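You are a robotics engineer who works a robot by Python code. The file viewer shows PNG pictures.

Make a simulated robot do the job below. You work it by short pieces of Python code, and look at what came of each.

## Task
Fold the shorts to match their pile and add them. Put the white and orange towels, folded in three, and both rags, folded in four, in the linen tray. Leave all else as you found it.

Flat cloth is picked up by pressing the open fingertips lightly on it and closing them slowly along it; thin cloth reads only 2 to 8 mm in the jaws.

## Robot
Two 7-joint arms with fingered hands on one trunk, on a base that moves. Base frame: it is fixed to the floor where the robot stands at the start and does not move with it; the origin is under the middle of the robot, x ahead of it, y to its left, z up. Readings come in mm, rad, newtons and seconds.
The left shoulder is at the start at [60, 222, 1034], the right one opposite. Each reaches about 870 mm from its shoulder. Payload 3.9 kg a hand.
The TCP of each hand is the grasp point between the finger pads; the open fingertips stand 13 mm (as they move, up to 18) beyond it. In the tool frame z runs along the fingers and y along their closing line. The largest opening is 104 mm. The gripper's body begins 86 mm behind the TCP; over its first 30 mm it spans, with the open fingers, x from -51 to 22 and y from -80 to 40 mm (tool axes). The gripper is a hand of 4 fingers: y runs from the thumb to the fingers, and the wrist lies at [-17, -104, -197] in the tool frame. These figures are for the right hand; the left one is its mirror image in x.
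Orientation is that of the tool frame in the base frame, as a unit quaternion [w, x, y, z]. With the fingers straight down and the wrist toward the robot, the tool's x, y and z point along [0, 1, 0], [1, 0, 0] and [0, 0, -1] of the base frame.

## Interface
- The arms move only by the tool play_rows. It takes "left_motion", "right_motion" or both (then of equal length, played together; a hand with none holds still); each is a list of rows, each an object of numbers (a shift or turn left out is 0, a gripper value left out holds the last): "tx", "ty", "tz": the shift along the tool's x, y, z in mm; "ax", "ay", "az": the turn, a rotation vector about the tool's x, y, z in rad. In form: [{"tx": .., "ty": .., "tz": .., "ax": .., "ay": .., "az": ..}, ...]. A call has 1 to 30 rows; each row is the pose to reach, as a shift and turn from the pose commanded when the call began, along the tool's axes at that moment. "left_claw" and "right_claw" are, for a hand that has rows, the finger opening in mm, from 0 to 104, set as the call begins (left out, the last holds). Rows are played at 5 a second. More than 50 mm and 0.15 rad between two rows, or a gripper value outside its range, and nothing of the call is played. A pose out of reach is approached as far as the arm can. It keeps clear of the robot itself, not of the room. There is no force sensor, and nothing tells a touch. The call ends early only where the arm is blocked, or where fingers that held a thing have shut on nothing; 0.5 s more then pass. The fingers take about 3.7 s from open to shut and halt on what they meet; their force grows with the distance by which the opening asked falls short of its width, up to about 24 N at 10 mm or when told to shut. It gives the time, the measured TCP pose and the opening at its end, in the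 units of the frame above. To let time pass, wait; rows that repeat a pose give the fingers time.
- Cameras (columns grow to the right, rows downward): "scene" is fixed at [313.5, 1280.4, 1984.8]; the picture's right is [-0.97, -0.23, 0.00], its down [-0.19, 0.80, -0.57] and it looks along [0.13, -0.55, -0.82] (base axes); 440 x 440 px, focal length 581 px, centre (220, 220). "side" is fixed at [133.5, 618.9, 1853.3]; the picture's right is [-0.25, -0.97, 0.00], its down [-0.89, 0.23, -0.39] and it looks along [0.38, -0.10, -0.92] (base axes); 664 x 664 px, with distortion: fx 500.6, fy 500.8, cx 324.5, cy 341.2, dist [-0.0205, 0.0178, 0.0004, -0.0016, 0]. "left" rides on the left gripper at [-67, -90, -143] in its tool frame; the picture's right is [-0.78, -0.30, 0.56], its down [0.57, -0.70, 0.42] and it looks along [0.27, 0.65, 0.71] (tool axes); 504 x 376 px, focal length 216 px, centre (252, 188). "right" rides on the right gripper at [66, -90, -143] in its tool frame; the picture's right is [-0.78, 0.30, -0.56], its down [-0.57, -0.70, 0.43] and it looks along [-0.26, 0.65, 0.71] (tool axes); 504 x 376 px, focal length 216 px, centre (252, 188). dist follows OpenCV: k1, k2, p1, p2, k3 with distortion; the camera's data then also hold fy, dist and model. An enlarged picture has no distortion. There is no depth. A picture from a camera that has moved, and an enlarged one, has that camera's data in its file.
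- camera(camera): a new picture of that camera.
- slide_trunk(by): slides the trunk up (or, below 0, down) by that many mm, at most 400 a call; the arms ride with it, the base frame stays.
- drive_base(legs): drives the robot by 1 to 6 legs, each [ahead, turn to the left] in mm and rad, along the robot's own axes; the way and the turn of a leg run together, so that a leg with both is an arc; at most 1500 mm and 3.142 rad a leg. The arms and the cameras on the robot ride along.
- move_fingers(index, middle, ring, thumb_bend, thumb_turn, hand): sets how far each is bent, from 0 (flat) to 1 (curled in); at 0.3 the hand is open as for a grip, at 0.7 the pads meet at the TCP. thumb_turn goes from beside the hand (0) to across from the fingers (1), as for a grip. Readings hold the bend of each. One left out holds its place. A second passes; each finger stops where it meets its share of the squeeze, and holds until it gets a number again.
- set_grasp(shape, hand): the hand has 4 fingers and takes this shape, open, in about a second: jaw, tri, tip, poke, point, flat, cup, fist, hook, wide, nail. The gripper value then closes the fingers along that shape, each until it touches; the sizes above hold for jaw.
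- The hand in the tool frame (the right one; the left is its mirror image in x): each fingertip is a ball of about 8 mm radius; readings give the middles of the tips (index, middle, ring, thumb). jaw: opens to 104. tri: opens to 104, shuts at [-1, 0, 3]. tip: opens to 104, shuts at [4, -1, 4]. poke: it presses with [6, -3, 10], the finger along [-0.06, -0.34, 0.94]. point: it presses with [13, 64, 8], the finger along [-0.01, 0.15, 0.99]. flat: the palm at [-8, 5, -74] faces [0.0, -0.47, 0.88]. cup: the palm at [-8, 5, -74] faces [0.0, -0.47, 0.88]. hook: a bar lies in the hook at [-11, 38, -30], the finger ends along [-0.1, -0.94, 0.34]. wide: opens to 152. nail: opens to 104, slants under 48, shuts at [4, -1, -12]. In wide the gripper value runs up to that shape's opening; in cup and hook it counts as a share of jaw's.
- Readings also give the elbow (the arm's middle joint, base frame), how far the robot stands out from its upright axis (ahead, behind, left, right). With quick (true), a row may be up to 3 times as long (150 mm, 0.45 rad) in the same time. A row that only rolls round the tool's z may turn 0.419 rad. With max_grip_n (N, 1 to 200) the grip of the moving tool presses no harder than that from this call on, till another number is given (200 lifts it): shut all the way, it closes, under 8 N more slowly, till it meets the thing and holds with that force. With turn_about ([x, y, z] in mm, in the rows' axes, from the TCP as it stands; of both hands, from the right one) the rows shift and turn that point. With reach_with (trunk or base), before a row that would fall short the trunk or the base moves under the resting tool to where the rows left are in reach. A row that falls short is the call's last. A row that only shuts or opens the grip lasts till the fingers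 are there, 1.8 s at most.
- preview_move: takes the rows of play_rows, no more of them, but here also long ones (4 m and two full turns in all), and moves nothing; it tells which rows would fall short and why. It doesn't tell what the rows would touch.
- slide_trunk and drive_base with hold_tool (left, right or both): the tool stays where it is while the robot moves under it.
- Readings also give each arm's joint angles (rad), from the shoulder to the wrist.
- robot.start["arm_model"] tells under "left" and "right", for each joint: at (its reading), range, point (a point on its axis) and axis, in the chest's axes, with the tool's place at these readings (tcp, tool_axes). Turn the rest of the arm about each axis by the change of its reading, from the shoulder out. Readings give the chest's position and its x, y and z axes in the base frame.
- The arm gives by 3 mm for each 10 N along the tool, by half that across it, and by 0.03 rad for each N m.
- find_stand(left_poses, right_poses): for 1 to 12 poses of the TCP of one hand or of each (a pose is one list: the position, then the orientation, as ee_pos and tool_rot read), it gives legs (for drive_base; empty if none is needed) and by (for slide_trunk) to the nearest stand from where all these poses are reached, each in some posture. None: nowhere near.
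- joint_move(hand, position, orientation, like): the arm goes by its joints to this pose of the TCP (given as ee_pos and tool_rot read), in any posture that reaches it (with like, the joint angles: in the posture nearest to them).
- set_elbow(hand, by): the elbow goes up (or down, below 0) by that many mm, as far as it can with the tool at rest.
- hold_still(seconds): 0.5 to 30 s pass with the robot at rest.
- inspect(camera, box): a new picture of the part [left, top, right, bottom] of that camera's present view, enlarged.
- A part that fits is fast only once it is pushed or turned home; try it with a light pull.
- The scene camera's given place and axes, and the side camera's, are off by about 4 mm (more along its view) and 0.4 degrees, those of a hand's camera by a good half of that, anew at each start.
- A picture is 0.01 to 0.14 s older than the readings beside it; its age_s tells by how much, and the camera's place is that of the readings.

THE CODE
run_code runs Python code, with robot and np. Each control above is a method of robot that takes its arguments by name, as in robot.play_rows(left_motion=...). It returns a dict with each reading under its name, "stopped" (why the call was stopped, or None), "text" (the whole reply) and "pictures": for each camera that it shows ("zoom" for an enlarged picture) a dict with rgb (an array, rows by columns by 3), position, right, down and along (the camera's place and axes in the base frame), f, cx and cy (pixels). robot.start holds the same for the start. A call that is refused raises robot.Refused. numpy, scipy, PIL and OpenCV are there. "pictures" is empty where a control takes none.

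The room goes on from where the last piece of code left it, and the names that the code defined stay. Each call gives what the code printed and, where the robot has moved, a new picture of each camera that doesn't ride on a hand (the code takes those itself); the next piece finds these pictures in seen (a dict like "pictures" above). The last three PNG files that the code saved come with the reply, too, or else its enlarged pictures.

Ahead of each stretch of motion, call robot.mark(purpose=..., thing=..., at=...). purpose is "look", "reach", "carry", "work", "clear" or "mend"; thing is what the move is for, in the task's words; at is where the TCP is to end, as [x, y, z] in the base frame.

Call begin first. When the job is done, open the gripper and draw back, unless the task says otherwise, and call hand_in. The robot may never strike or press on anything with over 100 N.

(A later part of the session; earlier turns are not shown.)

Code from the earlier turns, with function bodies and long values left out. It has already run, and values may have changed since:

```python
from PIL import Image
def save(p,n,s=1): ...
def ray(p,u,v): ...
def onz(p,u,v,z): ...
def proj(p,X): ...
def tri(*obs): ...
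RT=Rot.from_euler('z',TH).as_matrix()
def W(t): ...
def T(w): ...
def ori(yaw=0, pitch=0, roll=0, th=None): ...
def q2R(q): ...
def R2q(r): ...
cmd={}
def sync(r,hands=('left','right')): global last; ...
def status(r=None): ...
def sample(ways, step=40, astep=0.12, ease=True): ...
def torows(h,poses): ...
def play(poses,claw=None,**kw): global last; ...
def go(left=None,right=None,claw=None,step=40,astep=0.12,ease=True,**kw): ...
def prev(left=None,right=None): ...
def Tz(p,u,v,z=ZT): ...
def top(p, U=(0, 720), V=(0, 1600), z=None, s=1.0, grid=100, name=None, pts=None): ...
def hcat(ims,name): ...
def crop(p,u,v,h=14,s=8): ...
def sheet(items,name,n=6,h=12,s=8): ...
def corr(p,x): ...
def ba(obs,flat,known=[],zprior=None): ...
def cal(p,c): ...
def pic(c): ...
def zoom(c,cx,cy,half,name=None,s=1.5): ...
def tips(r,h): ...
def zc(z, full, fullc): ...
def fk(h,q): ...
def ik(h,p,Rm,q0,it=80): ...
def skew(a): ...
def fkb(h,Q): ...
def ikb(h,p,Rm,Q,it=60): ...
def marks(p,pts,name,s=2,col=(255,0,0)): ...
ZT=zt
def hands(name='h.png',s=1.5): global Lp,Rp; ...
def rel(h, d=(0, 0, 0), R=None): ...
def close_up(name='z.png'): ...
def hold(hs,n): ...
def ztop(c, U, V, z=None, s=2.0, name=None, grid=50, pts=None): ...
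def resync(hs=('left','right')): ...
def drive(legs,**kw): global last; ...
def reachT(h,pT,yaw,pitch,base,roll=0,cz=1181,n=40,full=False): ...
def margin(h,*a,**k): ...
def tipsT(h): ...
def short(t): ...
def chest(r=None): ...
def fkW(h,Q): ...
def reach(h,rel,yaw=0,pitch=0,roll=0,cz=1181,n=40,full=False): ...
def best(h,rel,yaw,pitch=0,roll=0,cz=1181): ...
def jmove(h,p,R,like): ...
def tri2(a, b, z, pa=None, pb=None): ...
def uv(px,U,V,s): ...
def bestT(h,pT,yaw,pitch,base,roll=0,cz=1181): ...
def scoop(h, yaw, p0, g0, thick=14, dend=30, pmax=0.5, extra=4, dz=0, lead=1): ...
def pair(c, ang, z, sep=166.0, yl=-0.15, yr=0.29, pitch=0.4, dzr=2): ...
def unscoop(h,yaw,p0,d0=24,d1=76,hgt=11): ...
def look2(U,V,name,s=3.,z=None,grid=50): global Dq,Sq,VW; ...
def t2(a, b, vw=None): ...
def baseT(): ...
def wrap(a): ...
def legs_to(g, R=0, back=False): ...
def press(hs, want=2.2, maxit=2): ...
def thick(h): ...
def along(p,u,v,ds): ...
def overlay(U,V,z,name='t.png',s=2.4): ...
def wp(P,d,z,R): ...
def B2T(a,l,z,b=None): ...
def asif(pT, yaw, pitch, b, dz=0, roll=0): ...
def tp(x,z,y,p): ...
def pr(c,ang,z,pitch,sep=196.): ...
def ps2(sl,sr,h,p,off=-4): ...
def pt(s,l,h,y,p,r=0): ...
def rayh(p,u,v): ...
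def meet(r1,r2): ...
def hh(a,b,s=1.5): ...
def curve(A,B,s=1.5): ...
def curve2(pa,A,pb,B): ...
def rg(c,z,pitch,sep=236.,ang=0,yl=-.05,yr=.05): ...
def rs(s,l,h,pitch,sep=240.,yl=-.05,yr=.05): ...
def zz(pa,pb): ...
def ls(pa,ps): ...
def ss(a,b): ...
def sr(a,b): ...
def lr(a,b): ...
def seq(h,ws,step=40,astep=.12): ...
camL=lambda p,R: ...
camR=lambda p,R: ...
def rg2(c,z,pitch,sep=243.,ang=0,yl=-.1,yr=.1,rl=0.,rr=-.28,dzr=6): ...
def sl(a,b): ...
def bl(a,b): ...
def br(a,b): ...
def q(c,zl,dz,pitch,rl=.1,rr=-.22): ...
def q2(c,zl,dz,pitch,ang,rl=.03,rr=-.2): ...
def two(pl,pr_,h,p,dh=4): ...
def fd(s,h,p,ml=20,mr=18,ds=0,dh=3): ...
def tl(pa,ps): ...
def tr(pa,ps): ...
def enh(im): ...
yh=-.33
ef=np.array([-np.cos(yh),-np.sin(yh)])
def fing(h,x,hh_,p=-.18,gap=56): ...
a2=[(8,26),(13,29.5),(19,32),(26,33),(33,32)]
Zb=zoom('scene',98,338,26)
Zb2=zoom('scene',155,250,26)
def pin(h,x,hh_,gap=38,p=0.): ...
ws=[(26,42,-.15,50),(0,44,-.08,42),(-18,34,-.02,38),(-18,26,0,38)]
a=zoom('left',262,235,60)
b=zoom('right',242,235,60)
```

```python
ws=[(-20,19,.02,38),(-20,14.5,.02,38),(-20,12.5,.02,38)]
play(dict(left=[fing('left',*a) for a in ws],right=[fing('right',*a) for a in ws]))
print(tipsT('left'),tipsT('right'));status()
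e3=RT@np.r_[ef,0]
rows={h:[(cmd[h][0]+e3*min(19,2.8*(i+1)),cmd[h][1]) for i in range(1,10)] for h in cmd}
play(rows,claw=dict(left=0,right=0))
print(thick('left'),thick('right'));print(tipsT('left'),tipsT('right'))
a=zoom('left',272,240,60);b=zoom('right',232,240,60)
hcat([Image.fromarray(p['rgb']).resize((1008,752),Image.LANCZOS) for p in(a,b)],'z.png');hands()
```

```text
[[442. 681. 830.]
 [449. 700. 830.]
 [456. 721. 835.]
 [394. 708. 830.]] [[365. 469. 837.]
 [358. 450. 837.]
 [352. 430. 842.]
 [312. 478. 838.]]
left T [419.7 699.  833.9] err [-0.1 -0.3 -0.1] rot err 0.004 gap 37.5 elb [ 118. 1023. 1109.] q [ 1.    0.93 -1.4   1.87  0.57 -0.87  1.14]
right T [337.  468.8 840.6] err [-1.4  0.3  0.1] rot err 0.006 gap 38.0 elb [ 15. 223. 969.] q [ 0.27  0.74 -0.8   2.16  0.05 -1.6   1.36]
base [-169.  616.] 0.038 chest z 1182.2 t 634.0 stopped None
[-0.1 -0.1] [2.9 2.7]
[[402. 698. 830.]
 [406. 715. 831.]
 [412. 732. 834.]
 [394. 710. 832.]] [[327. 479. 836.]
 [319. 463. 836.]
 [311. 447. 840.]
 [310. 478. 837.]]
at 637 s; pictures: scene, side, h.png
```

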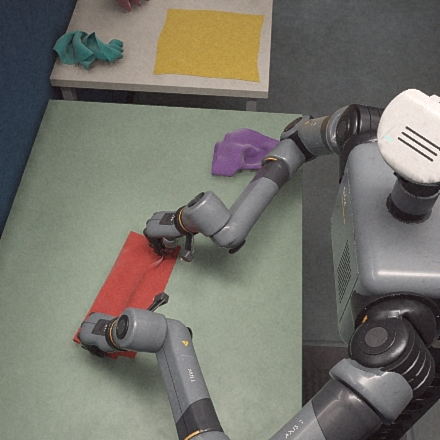

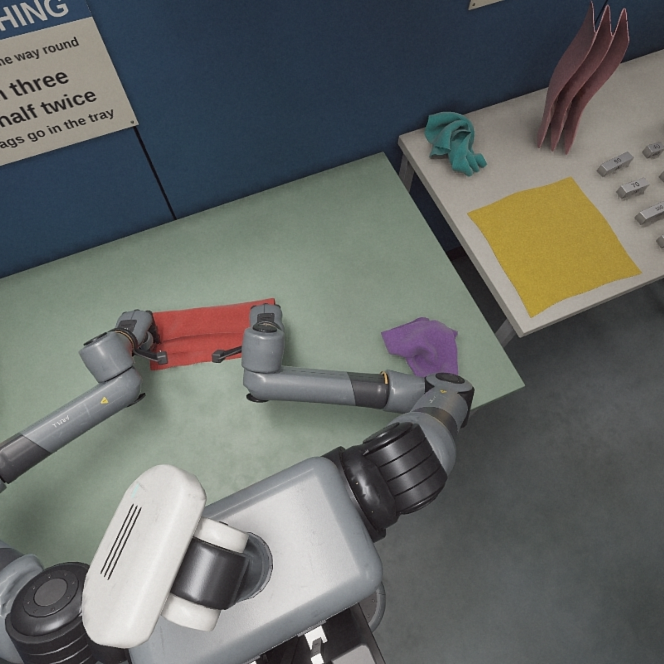

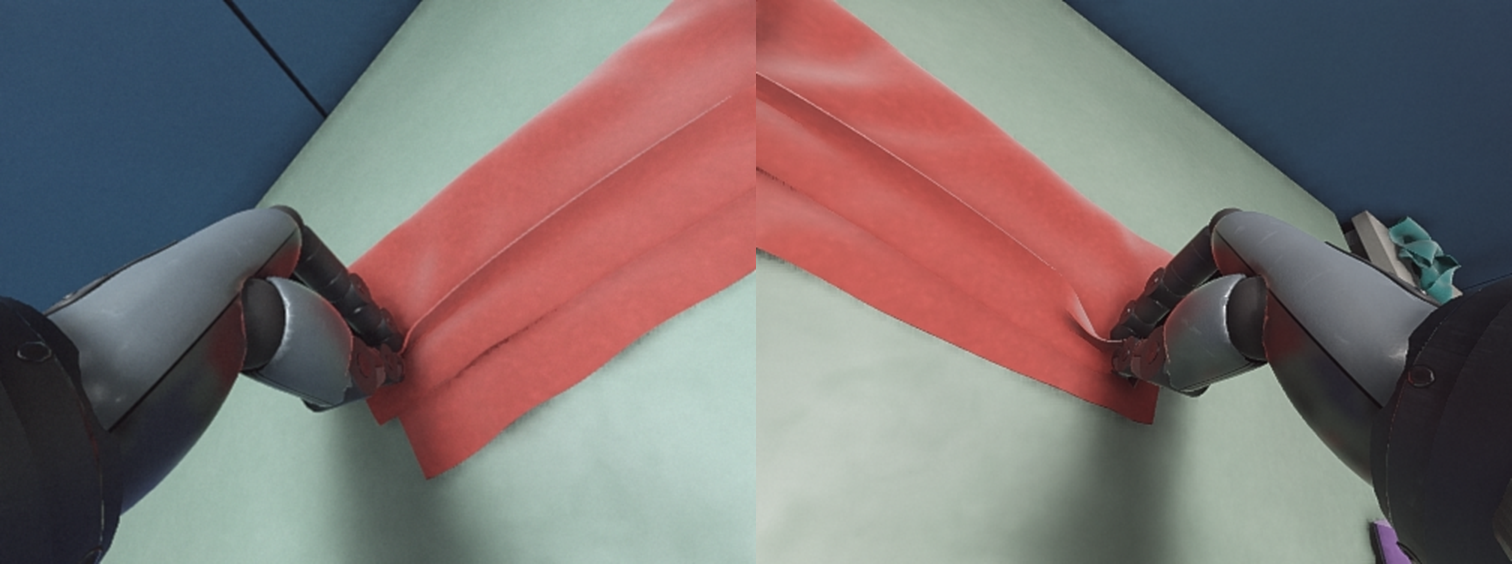

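View /workdir/runs/start0/z.png

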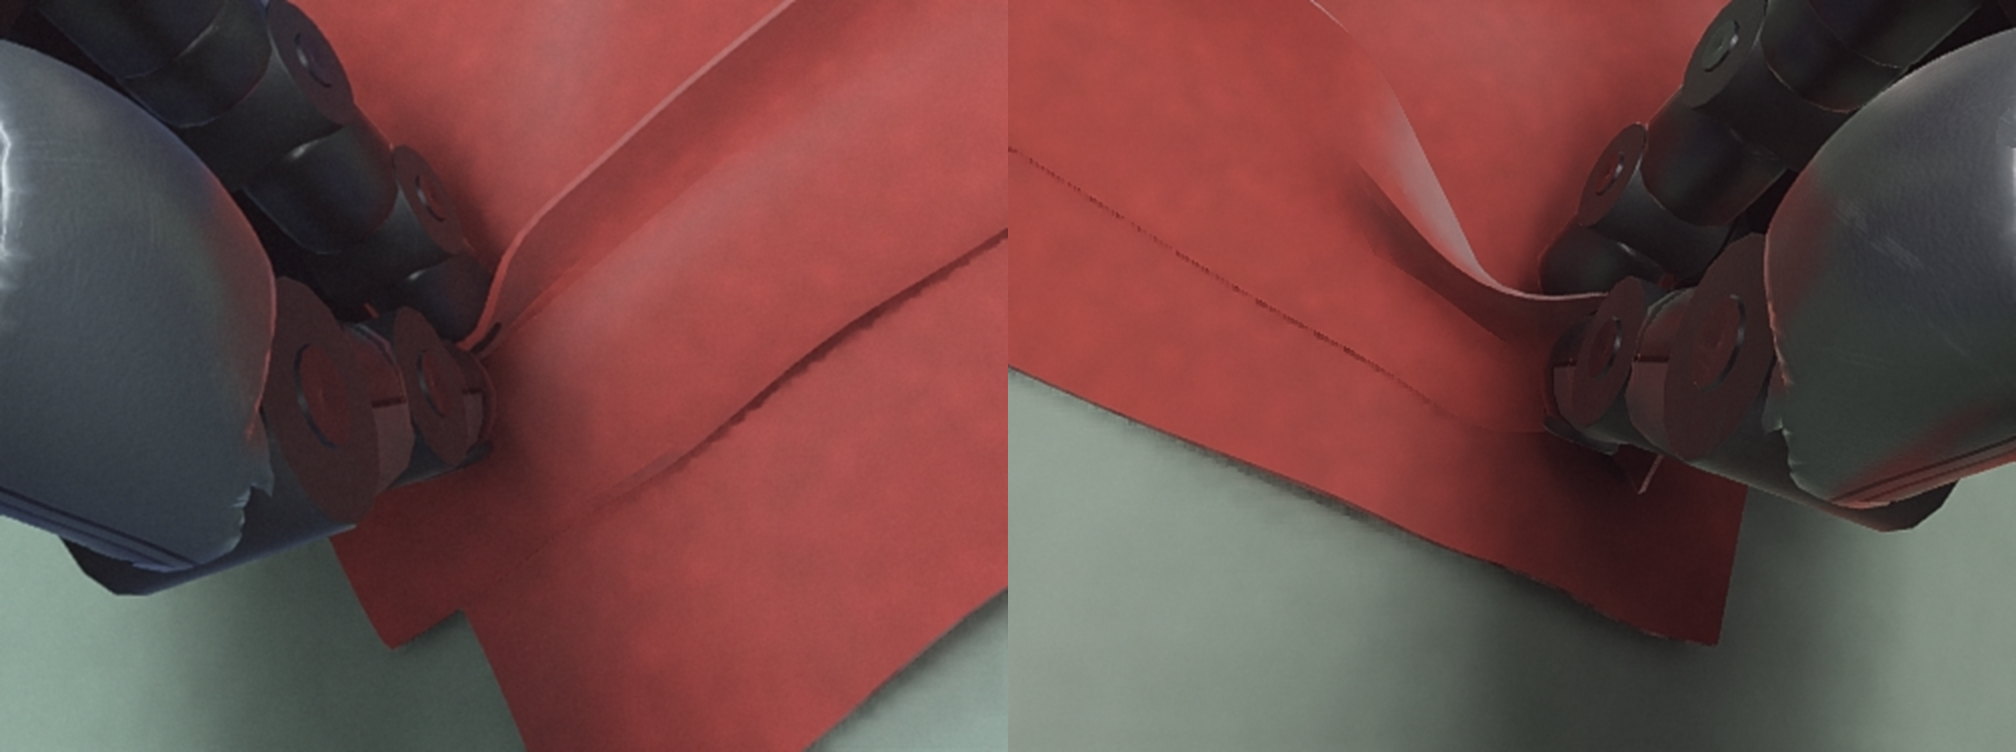

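```python
b0={h:cmd[h] for h in cmd}
def mv(dx,dz,p=.02,dl=0): return {h:(b0[h][0]+e3*dx+[0,0,dz]+RT@np.r_[np.array([-np.sin(yh),np.cos(yh)])*dl*(1 if h=='left' else -1),0],ori(yh,p)) for h in cmd}
ws=[mv(1,4),mv(3,9),mv(6,15),mv(10,21,.05)]
play({h:[w[h] for w in ws] for h in cmd})
print(thick('left'),thick('right'));print(tipsT('left'),tipsT('right'))
a=zoom('left',272,240,60);b=zoom('right',232,240,60)
hcat([Image.fromarray(p['rgb']).resize((1008,752),Image.LANCZOS) for p in(a,b)],'z.png');hands()
```

```text
[-0.8 -0.1] [0.6 0.9]
[[391. 701. 853.]
 [397. 719. 852.]
 [403. 736. 856.]
 [385. 713. 853.]] [[317. 483. 857.]
 [309. 468. 857.]
 [301. 451. 862.]
 [302. 481. 858.]]
at 641 s; pictures: scene, side, h.png
```

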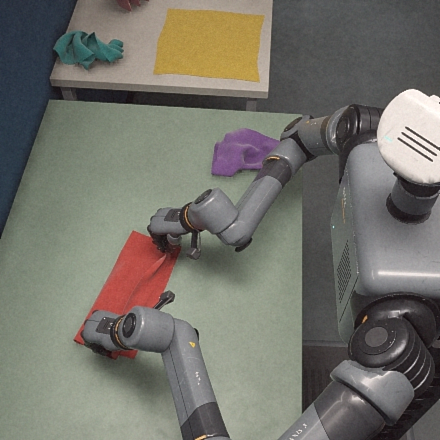

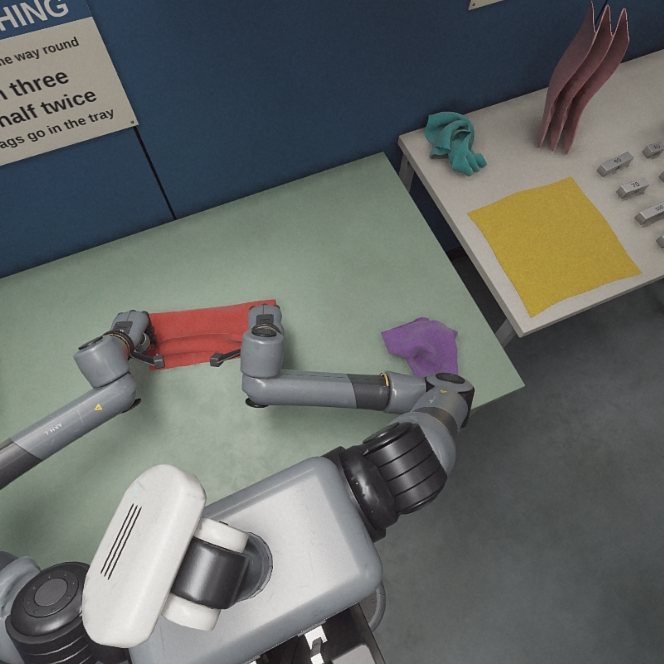

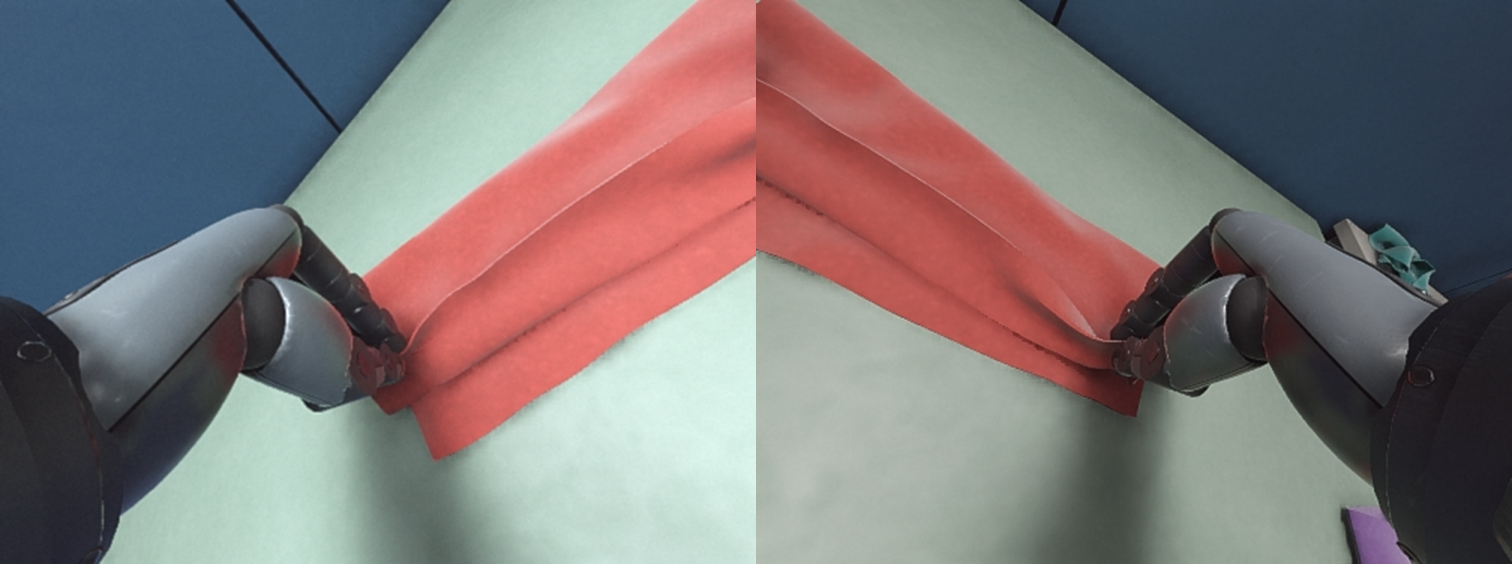

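View /workdir/runs/start0/z.png

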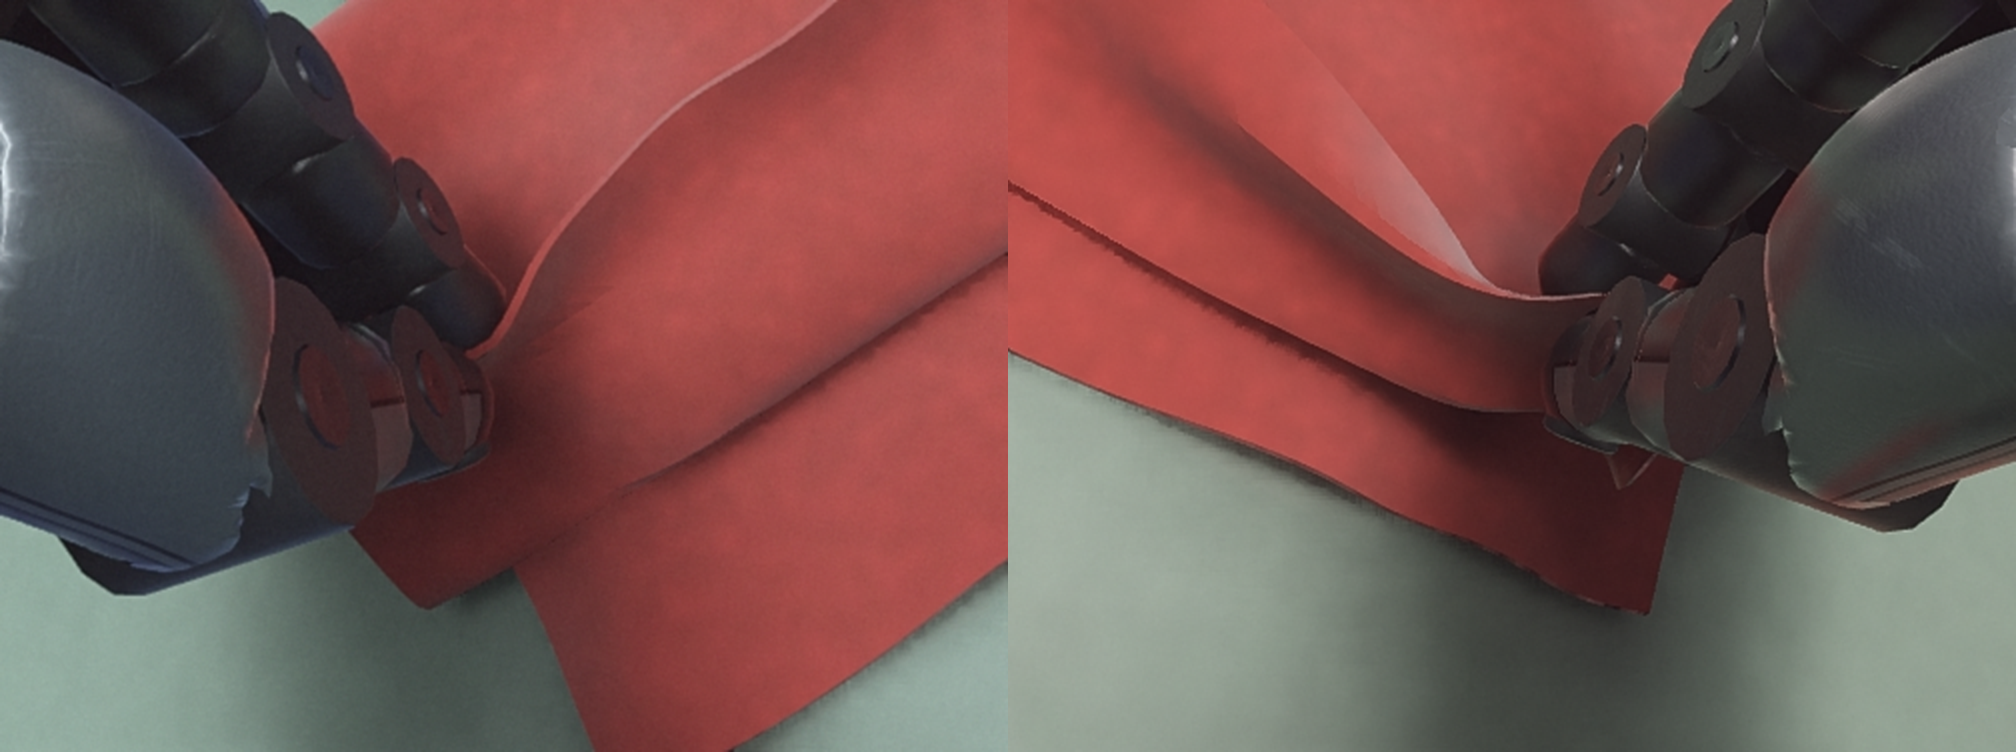

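```python
ws=[mv(10,30,.08,2),mv(9,40,.12,4),mv(8,50,.16,6),mv(9,55,.2,6)]
play({h:[w[h] for w in ws] for h in cmd})
status();print(thick('left'),thick('right'));hands()
overlay((240,520),(400,780),ZT+1,'t.png',2.4)
look2((260,520),(400,770),'l.png',s=2.5,z=ZT+3)
```

```text
left T [394.4 713.8 889.1] err [-0.8 -0.3  0.1] rot err 0.009 gap 0.0 elb [  77. 1064. 1121.] q [ 0.9   1.12 -1.32  2.12  0.32 -0.85  1.28]
right T [308.9 472.3 895.9] err [-1.   0.5  0.4] rot err 0.004 gap 0.0 elb [  5. 212. 974.] q [ 0.25  0.78 -0.87  2.35 -0.17 -1.7   1.41]
base [-169.  616.] 0.038 chest z 1181.4 t 643.4 stopped None
[-0.8 -0.9] [0.6 0.9]
at 644 s; pictures: scene, side, h.png, t.png, l.png
```

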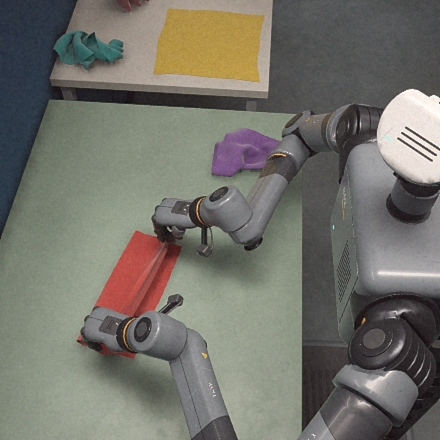

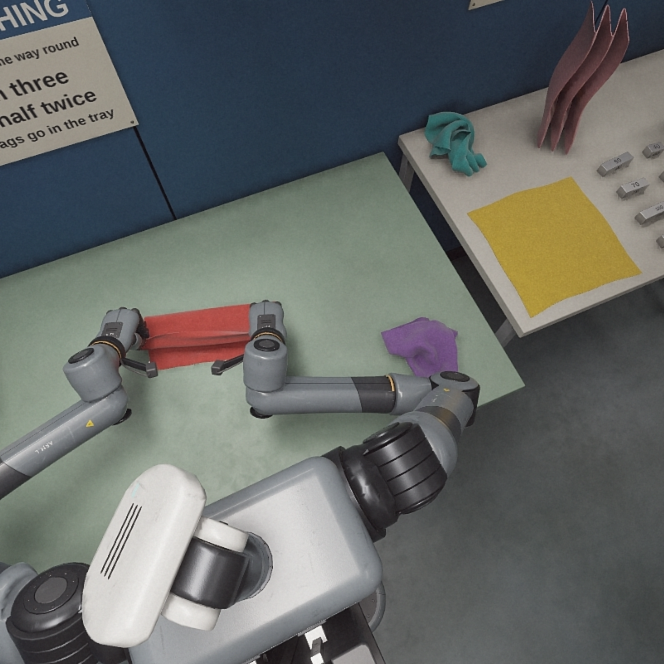

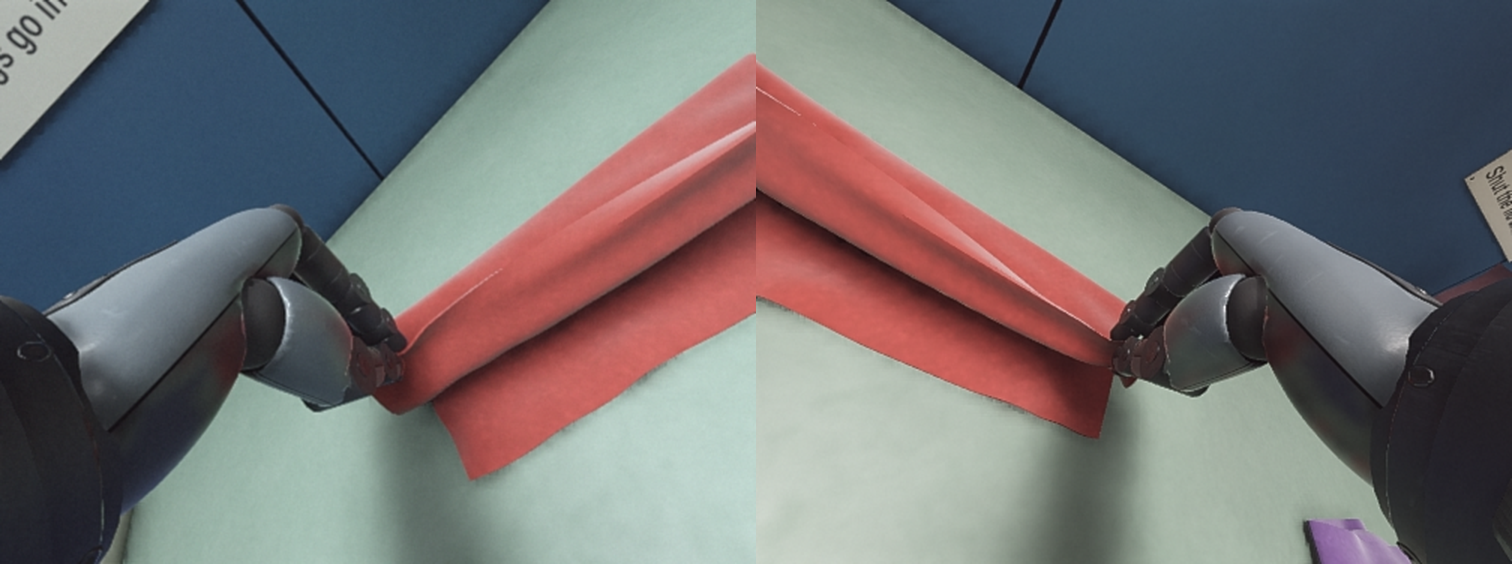

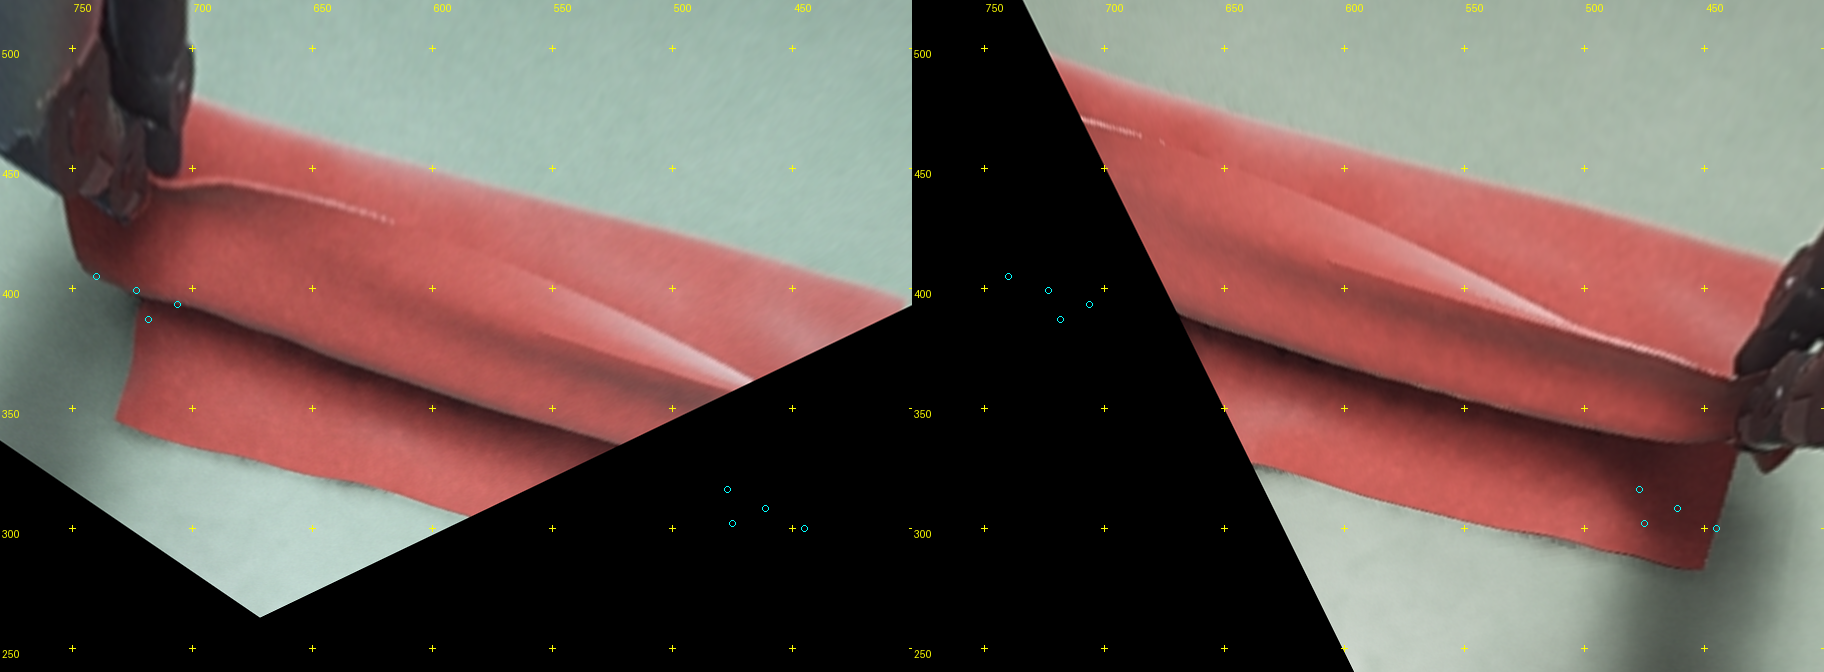

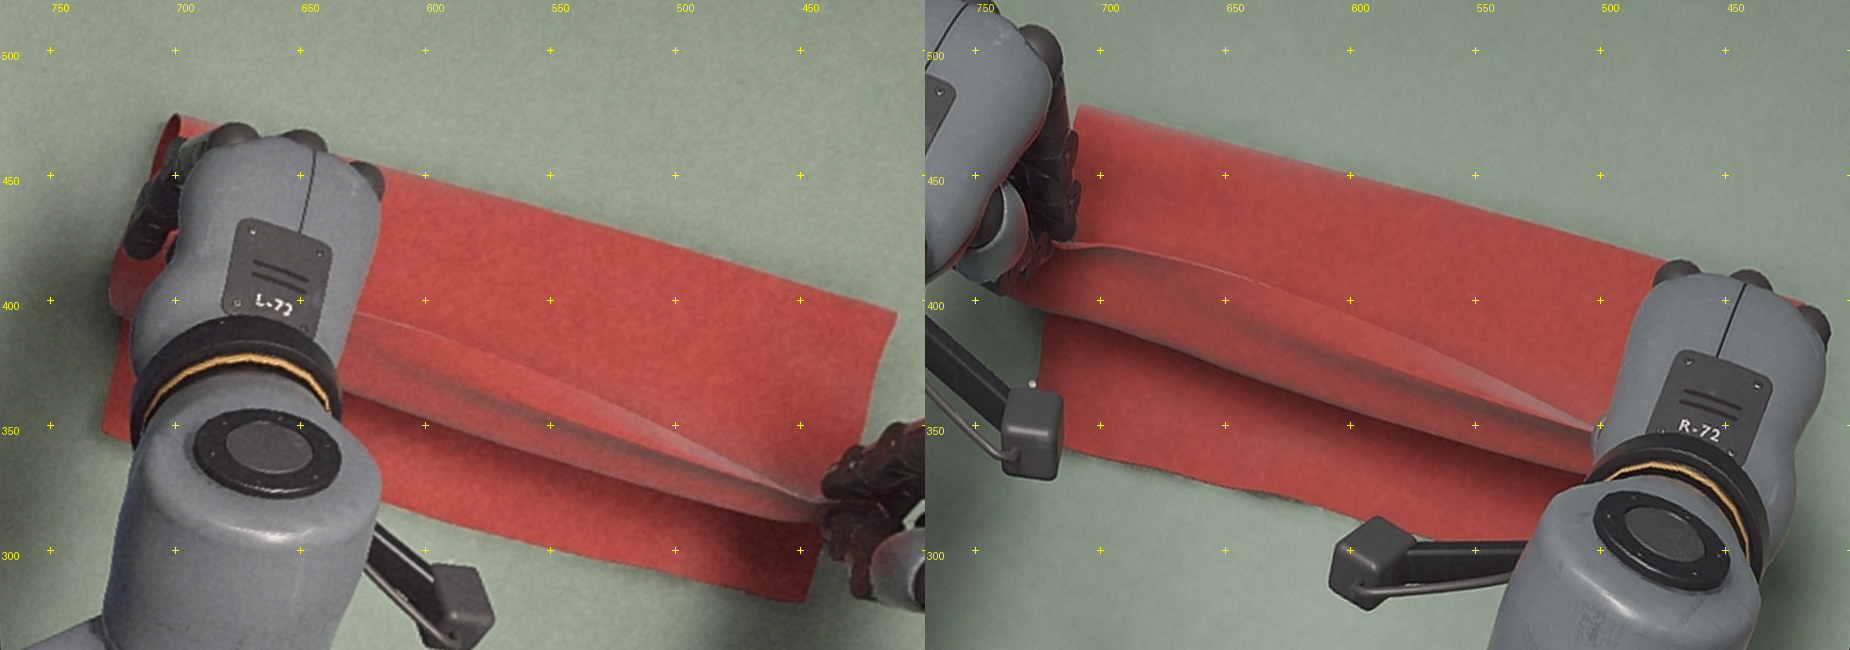

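```python
an=-.236;dr=np.array([np.cos(an),np.sin(an)]);nr=np.array([-dr[1],dr[0]])
NL=np.array([346,730.]);NR=np.array([283,451.])
for h,N in(('left',NL),('right',NR)):
    d=T(cmd[h][0])[:2]-N;print(h,d@dr,d@nr)
print(np.linalg.norm(cmd['left'][0]-cmd['right'][0]))
def fd(s,h,p,ml=12,mr=21,ds=0,dh=6,y=-.27): 
    return (W([*(NL+dr*s-nr*ml),818+h]),ori(y,p)),(W([*(NR+dr*(s+ds)+nr*mr),818+h+dh]),ori(y,p))
ws=[fd(75,100,.15,9,24,-15),fd(110,118,.1,10,22,-2)]
print([round(np.linalg.norm(a[0]-b[0])) for a,b in ws])
S=sample(dict(left=[w[0] for w in ws],right=[w[1] for w in ws]),16,.06,True)
t=short(prev(S['left'],S['right']));print(len(S['left']),t)
if t.startswith('every'):
    play(S);status();print(thick('left'),thick('right'));hands()
    look2((260,520),(400,770),'l.png',s=2.5,z=ZT+3)
```

```text
left 51.627949552133934 -3.997464873311922
right 21.291272865032756 26.399416092420438
257.0373259199173
[253, 254]
8 every row is in reach
left T [450.6 694.  936. ] err [ 0.1 -0.6  0. ] rot err 0.006 gap 0.0 elb [ 128. 1025. 1149.] q [ 1.13  0.98 -1.3   1.94  0.69 -0.98  1.15]
right T [392.6 447.6 941.9] err [-0.6  0.4 -0.1] rot err 0.004 gap 0.0 elb [ 58. 217. 999.] q [ 0.44  0.78 -0.63  2.19  0.22 -1.66  1.2 ]
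base [-169.  616.] 0.038 chest z 1181.2 t 645.7 stopped None
[-0.8 -0.9] [0.6 0.9]
at 646 s; pictures: scene, side, h.png, l.png
```

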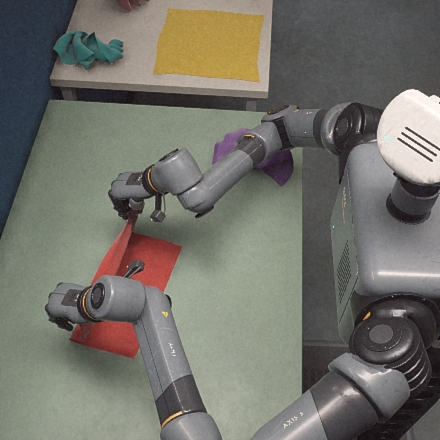

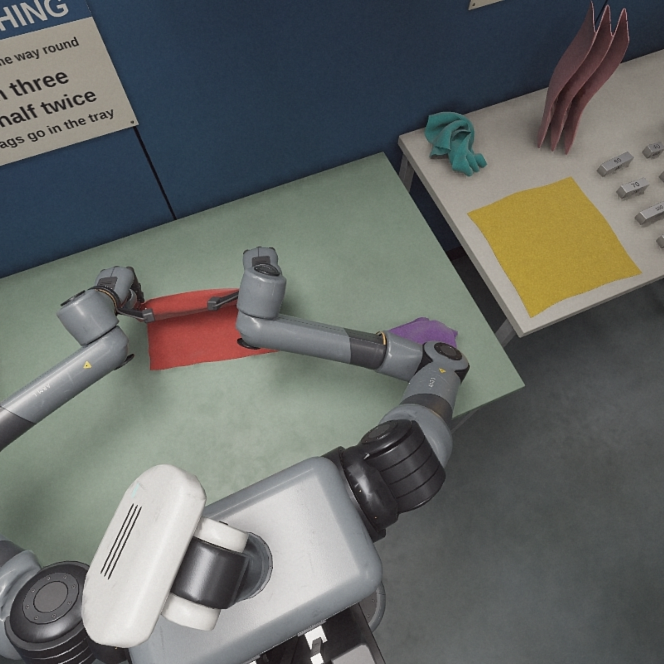

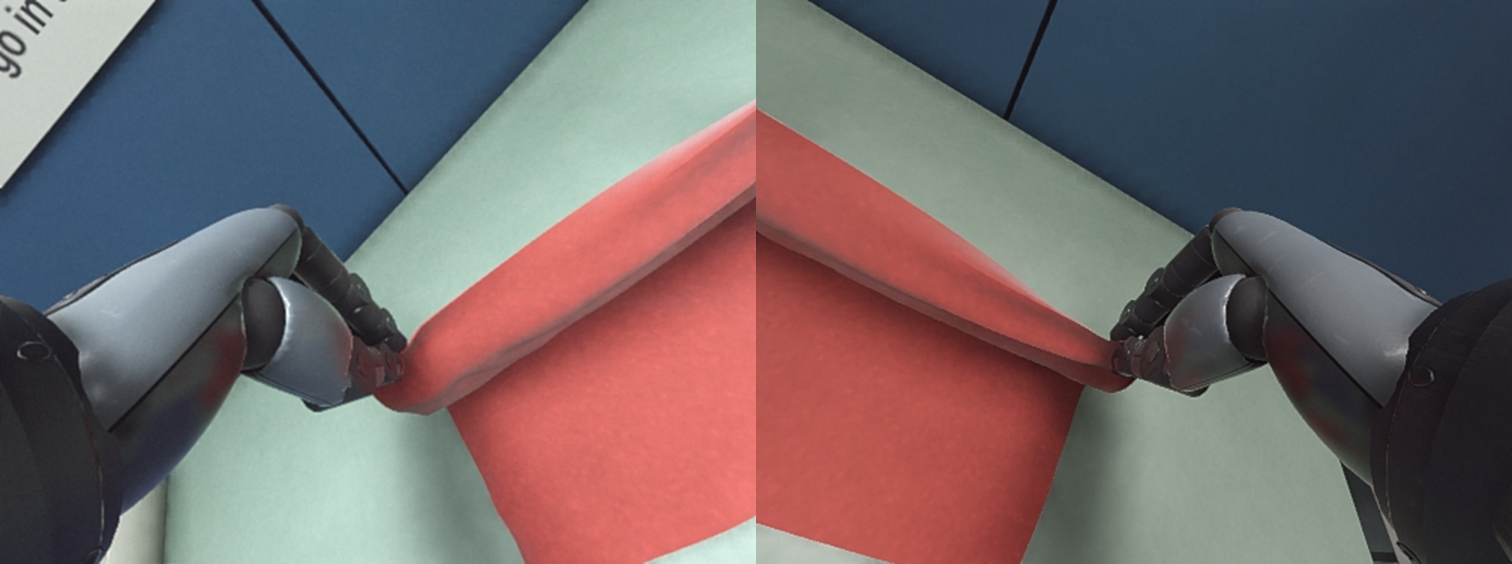

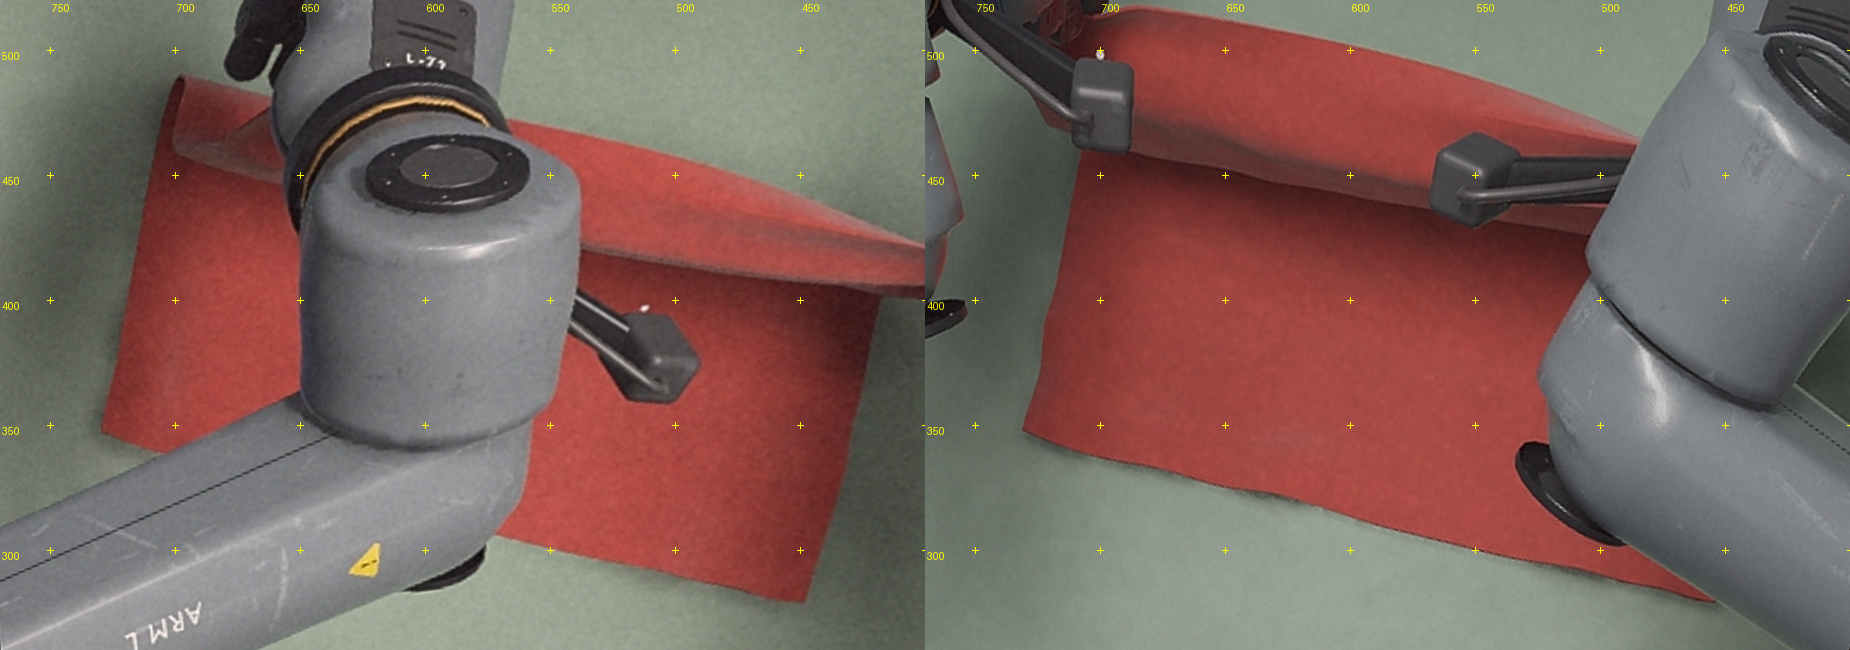

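```python
ws=[]
for ang,p in [(65,.2),(50,.3),(35,.4),(22,.45)]:
    a_=np.radians(ang);ws.append(fd(138-127*np.cos(a_),4+127*np.sin(a_),p,9,17,0))
print([round(np.linalg.norm(a[0]-b[0])) for a,b in ws])
S=sample(dict(left=[w[0] for w in ws],right=[w[1] for w in ws]),16,.06,True)
t=short(prev(S['left'],S['right']));print(len(S['left']),t)
if t.startswith('every'):
    play(S);status();print(thick('left'),thick('right'));hands()
    look2((260,520),(400,770),'l.png',s=2.5,z=ZT+3)
```

```text
[260, 260, 260, 260]
9 every row is in reach
left T [361.8 715.5 870.1] err [-1.6 -1.2  0.5] rot err 0.008 gap 0.0 elb [  31. 1076. 1077.] q [ 0.62  1.12 -1.3   2.14 -0.32 -0.85  1.62]
right T [305.3 464.3 876.6] err [-1.6  1.3  1. ] rot err 0.005 gap 0.0 elb [-30. 189. 983.] q [ 0.13  0.88 -1.    2.3  -0.55 -1.49  1.55]
base [-169.  616.] 0.038 chest z 1181.6 t 648.4 stopped None
[-1.1 -1.5] [0.6 0.9]
at 648 s; pictures: scene, side, h.png, l.png
```

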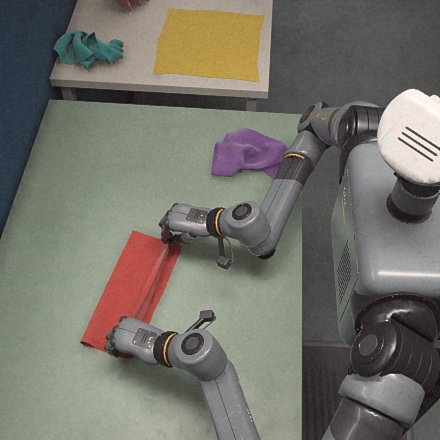

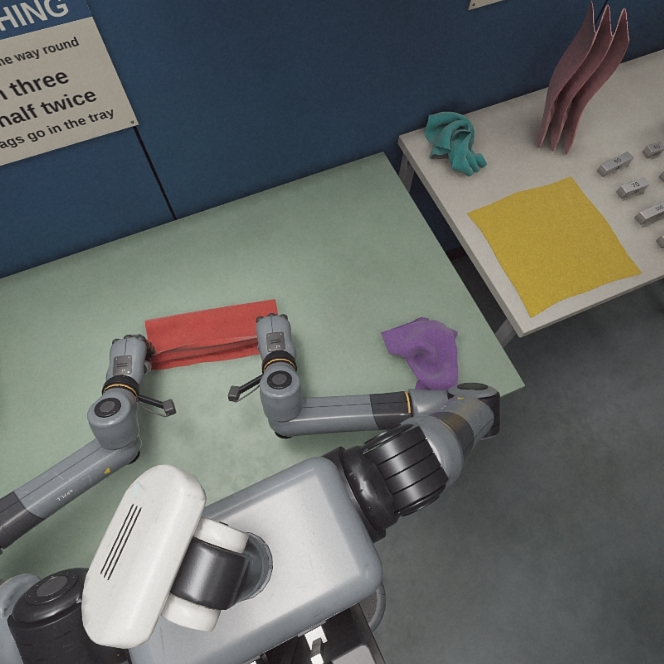

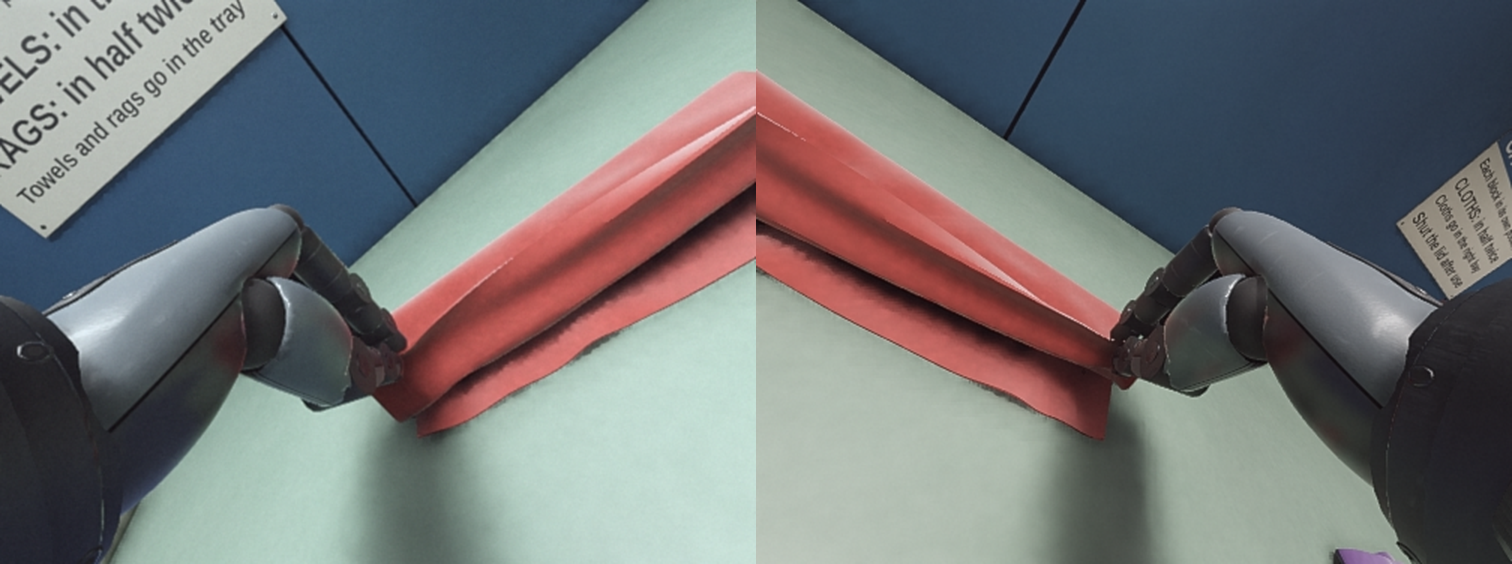

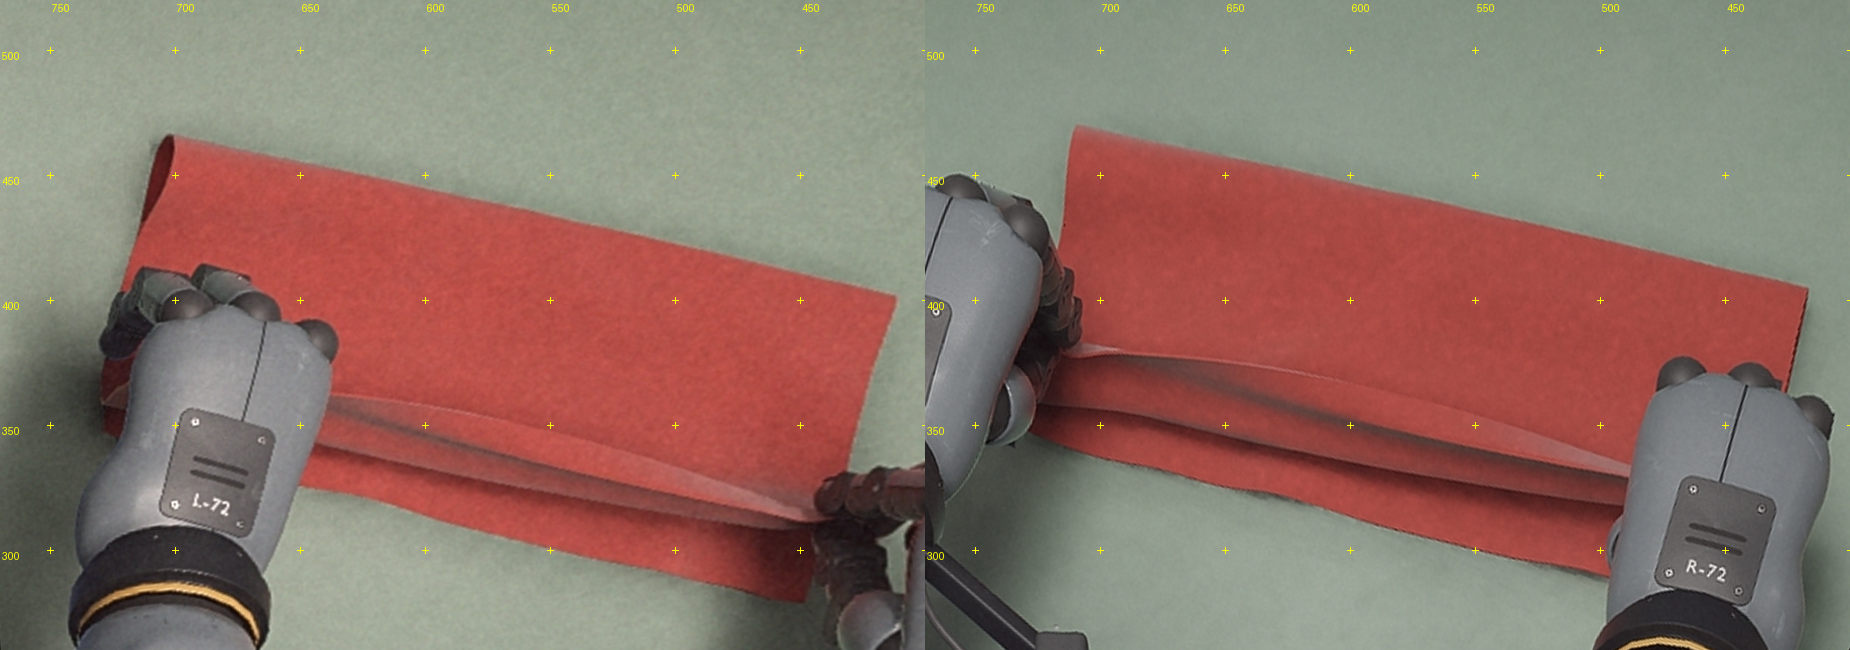

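```python
ws=[fd(40,66,.45,10,19),fd(54,66,.45,10,20),fd(54,50,.45,10,20),fd(48,38,.48,10,20)]
print([round(np.linalg.norm(a[0]-b[0])) for a,b in ws])
S=sample(dict(left=[w[0] for w in ws],right=[w[1] for w in ws]),14,.06,True)
w2=[fd(s,h,.48,10,20) for s,h in [(40,36),(30,33),(20,29),(10,26),(0,24),(-10,25),(-18,40),(-15,100)]]
t=short(prev(S['left']+[w[0] for w in w2],S['right']+[w[1] for w in w2]));print(len(S['left']),t)
if t.startswith('every'):
    play(S);status();print(thick('left'),thick('right'));hands()
    look2((260,520),(400,770),'l.png',s=2.5,z=ZT+3)
```

```text
[257, 256, 256, 256]
7 every row is in reach
left T [390.1 708.8 856.2] err [-0.2 -0.3  0.2] rot err 0.008 gap 0.0 elb [  43. 1062. 1062.] q [ 0.64  1.03 -1.3   2.01 -0.36 -0.81  1.64]
right T [334.3 459.8 862.1] err [-0.2  0.6  0.1] rot err 0.001 gap 0.0 elb [-22. 194. 979.] q [ 0.16  0.86 -0.98  2.19 -0.55 -1.42  1.57]
base [-169.  616.] 0.038 chest z 1181.7 t 650.2 stopped None
[-1.1 -1.5] [0.6 0.9]
at 650 s; pictures: scene, side, h.png, l.png
```

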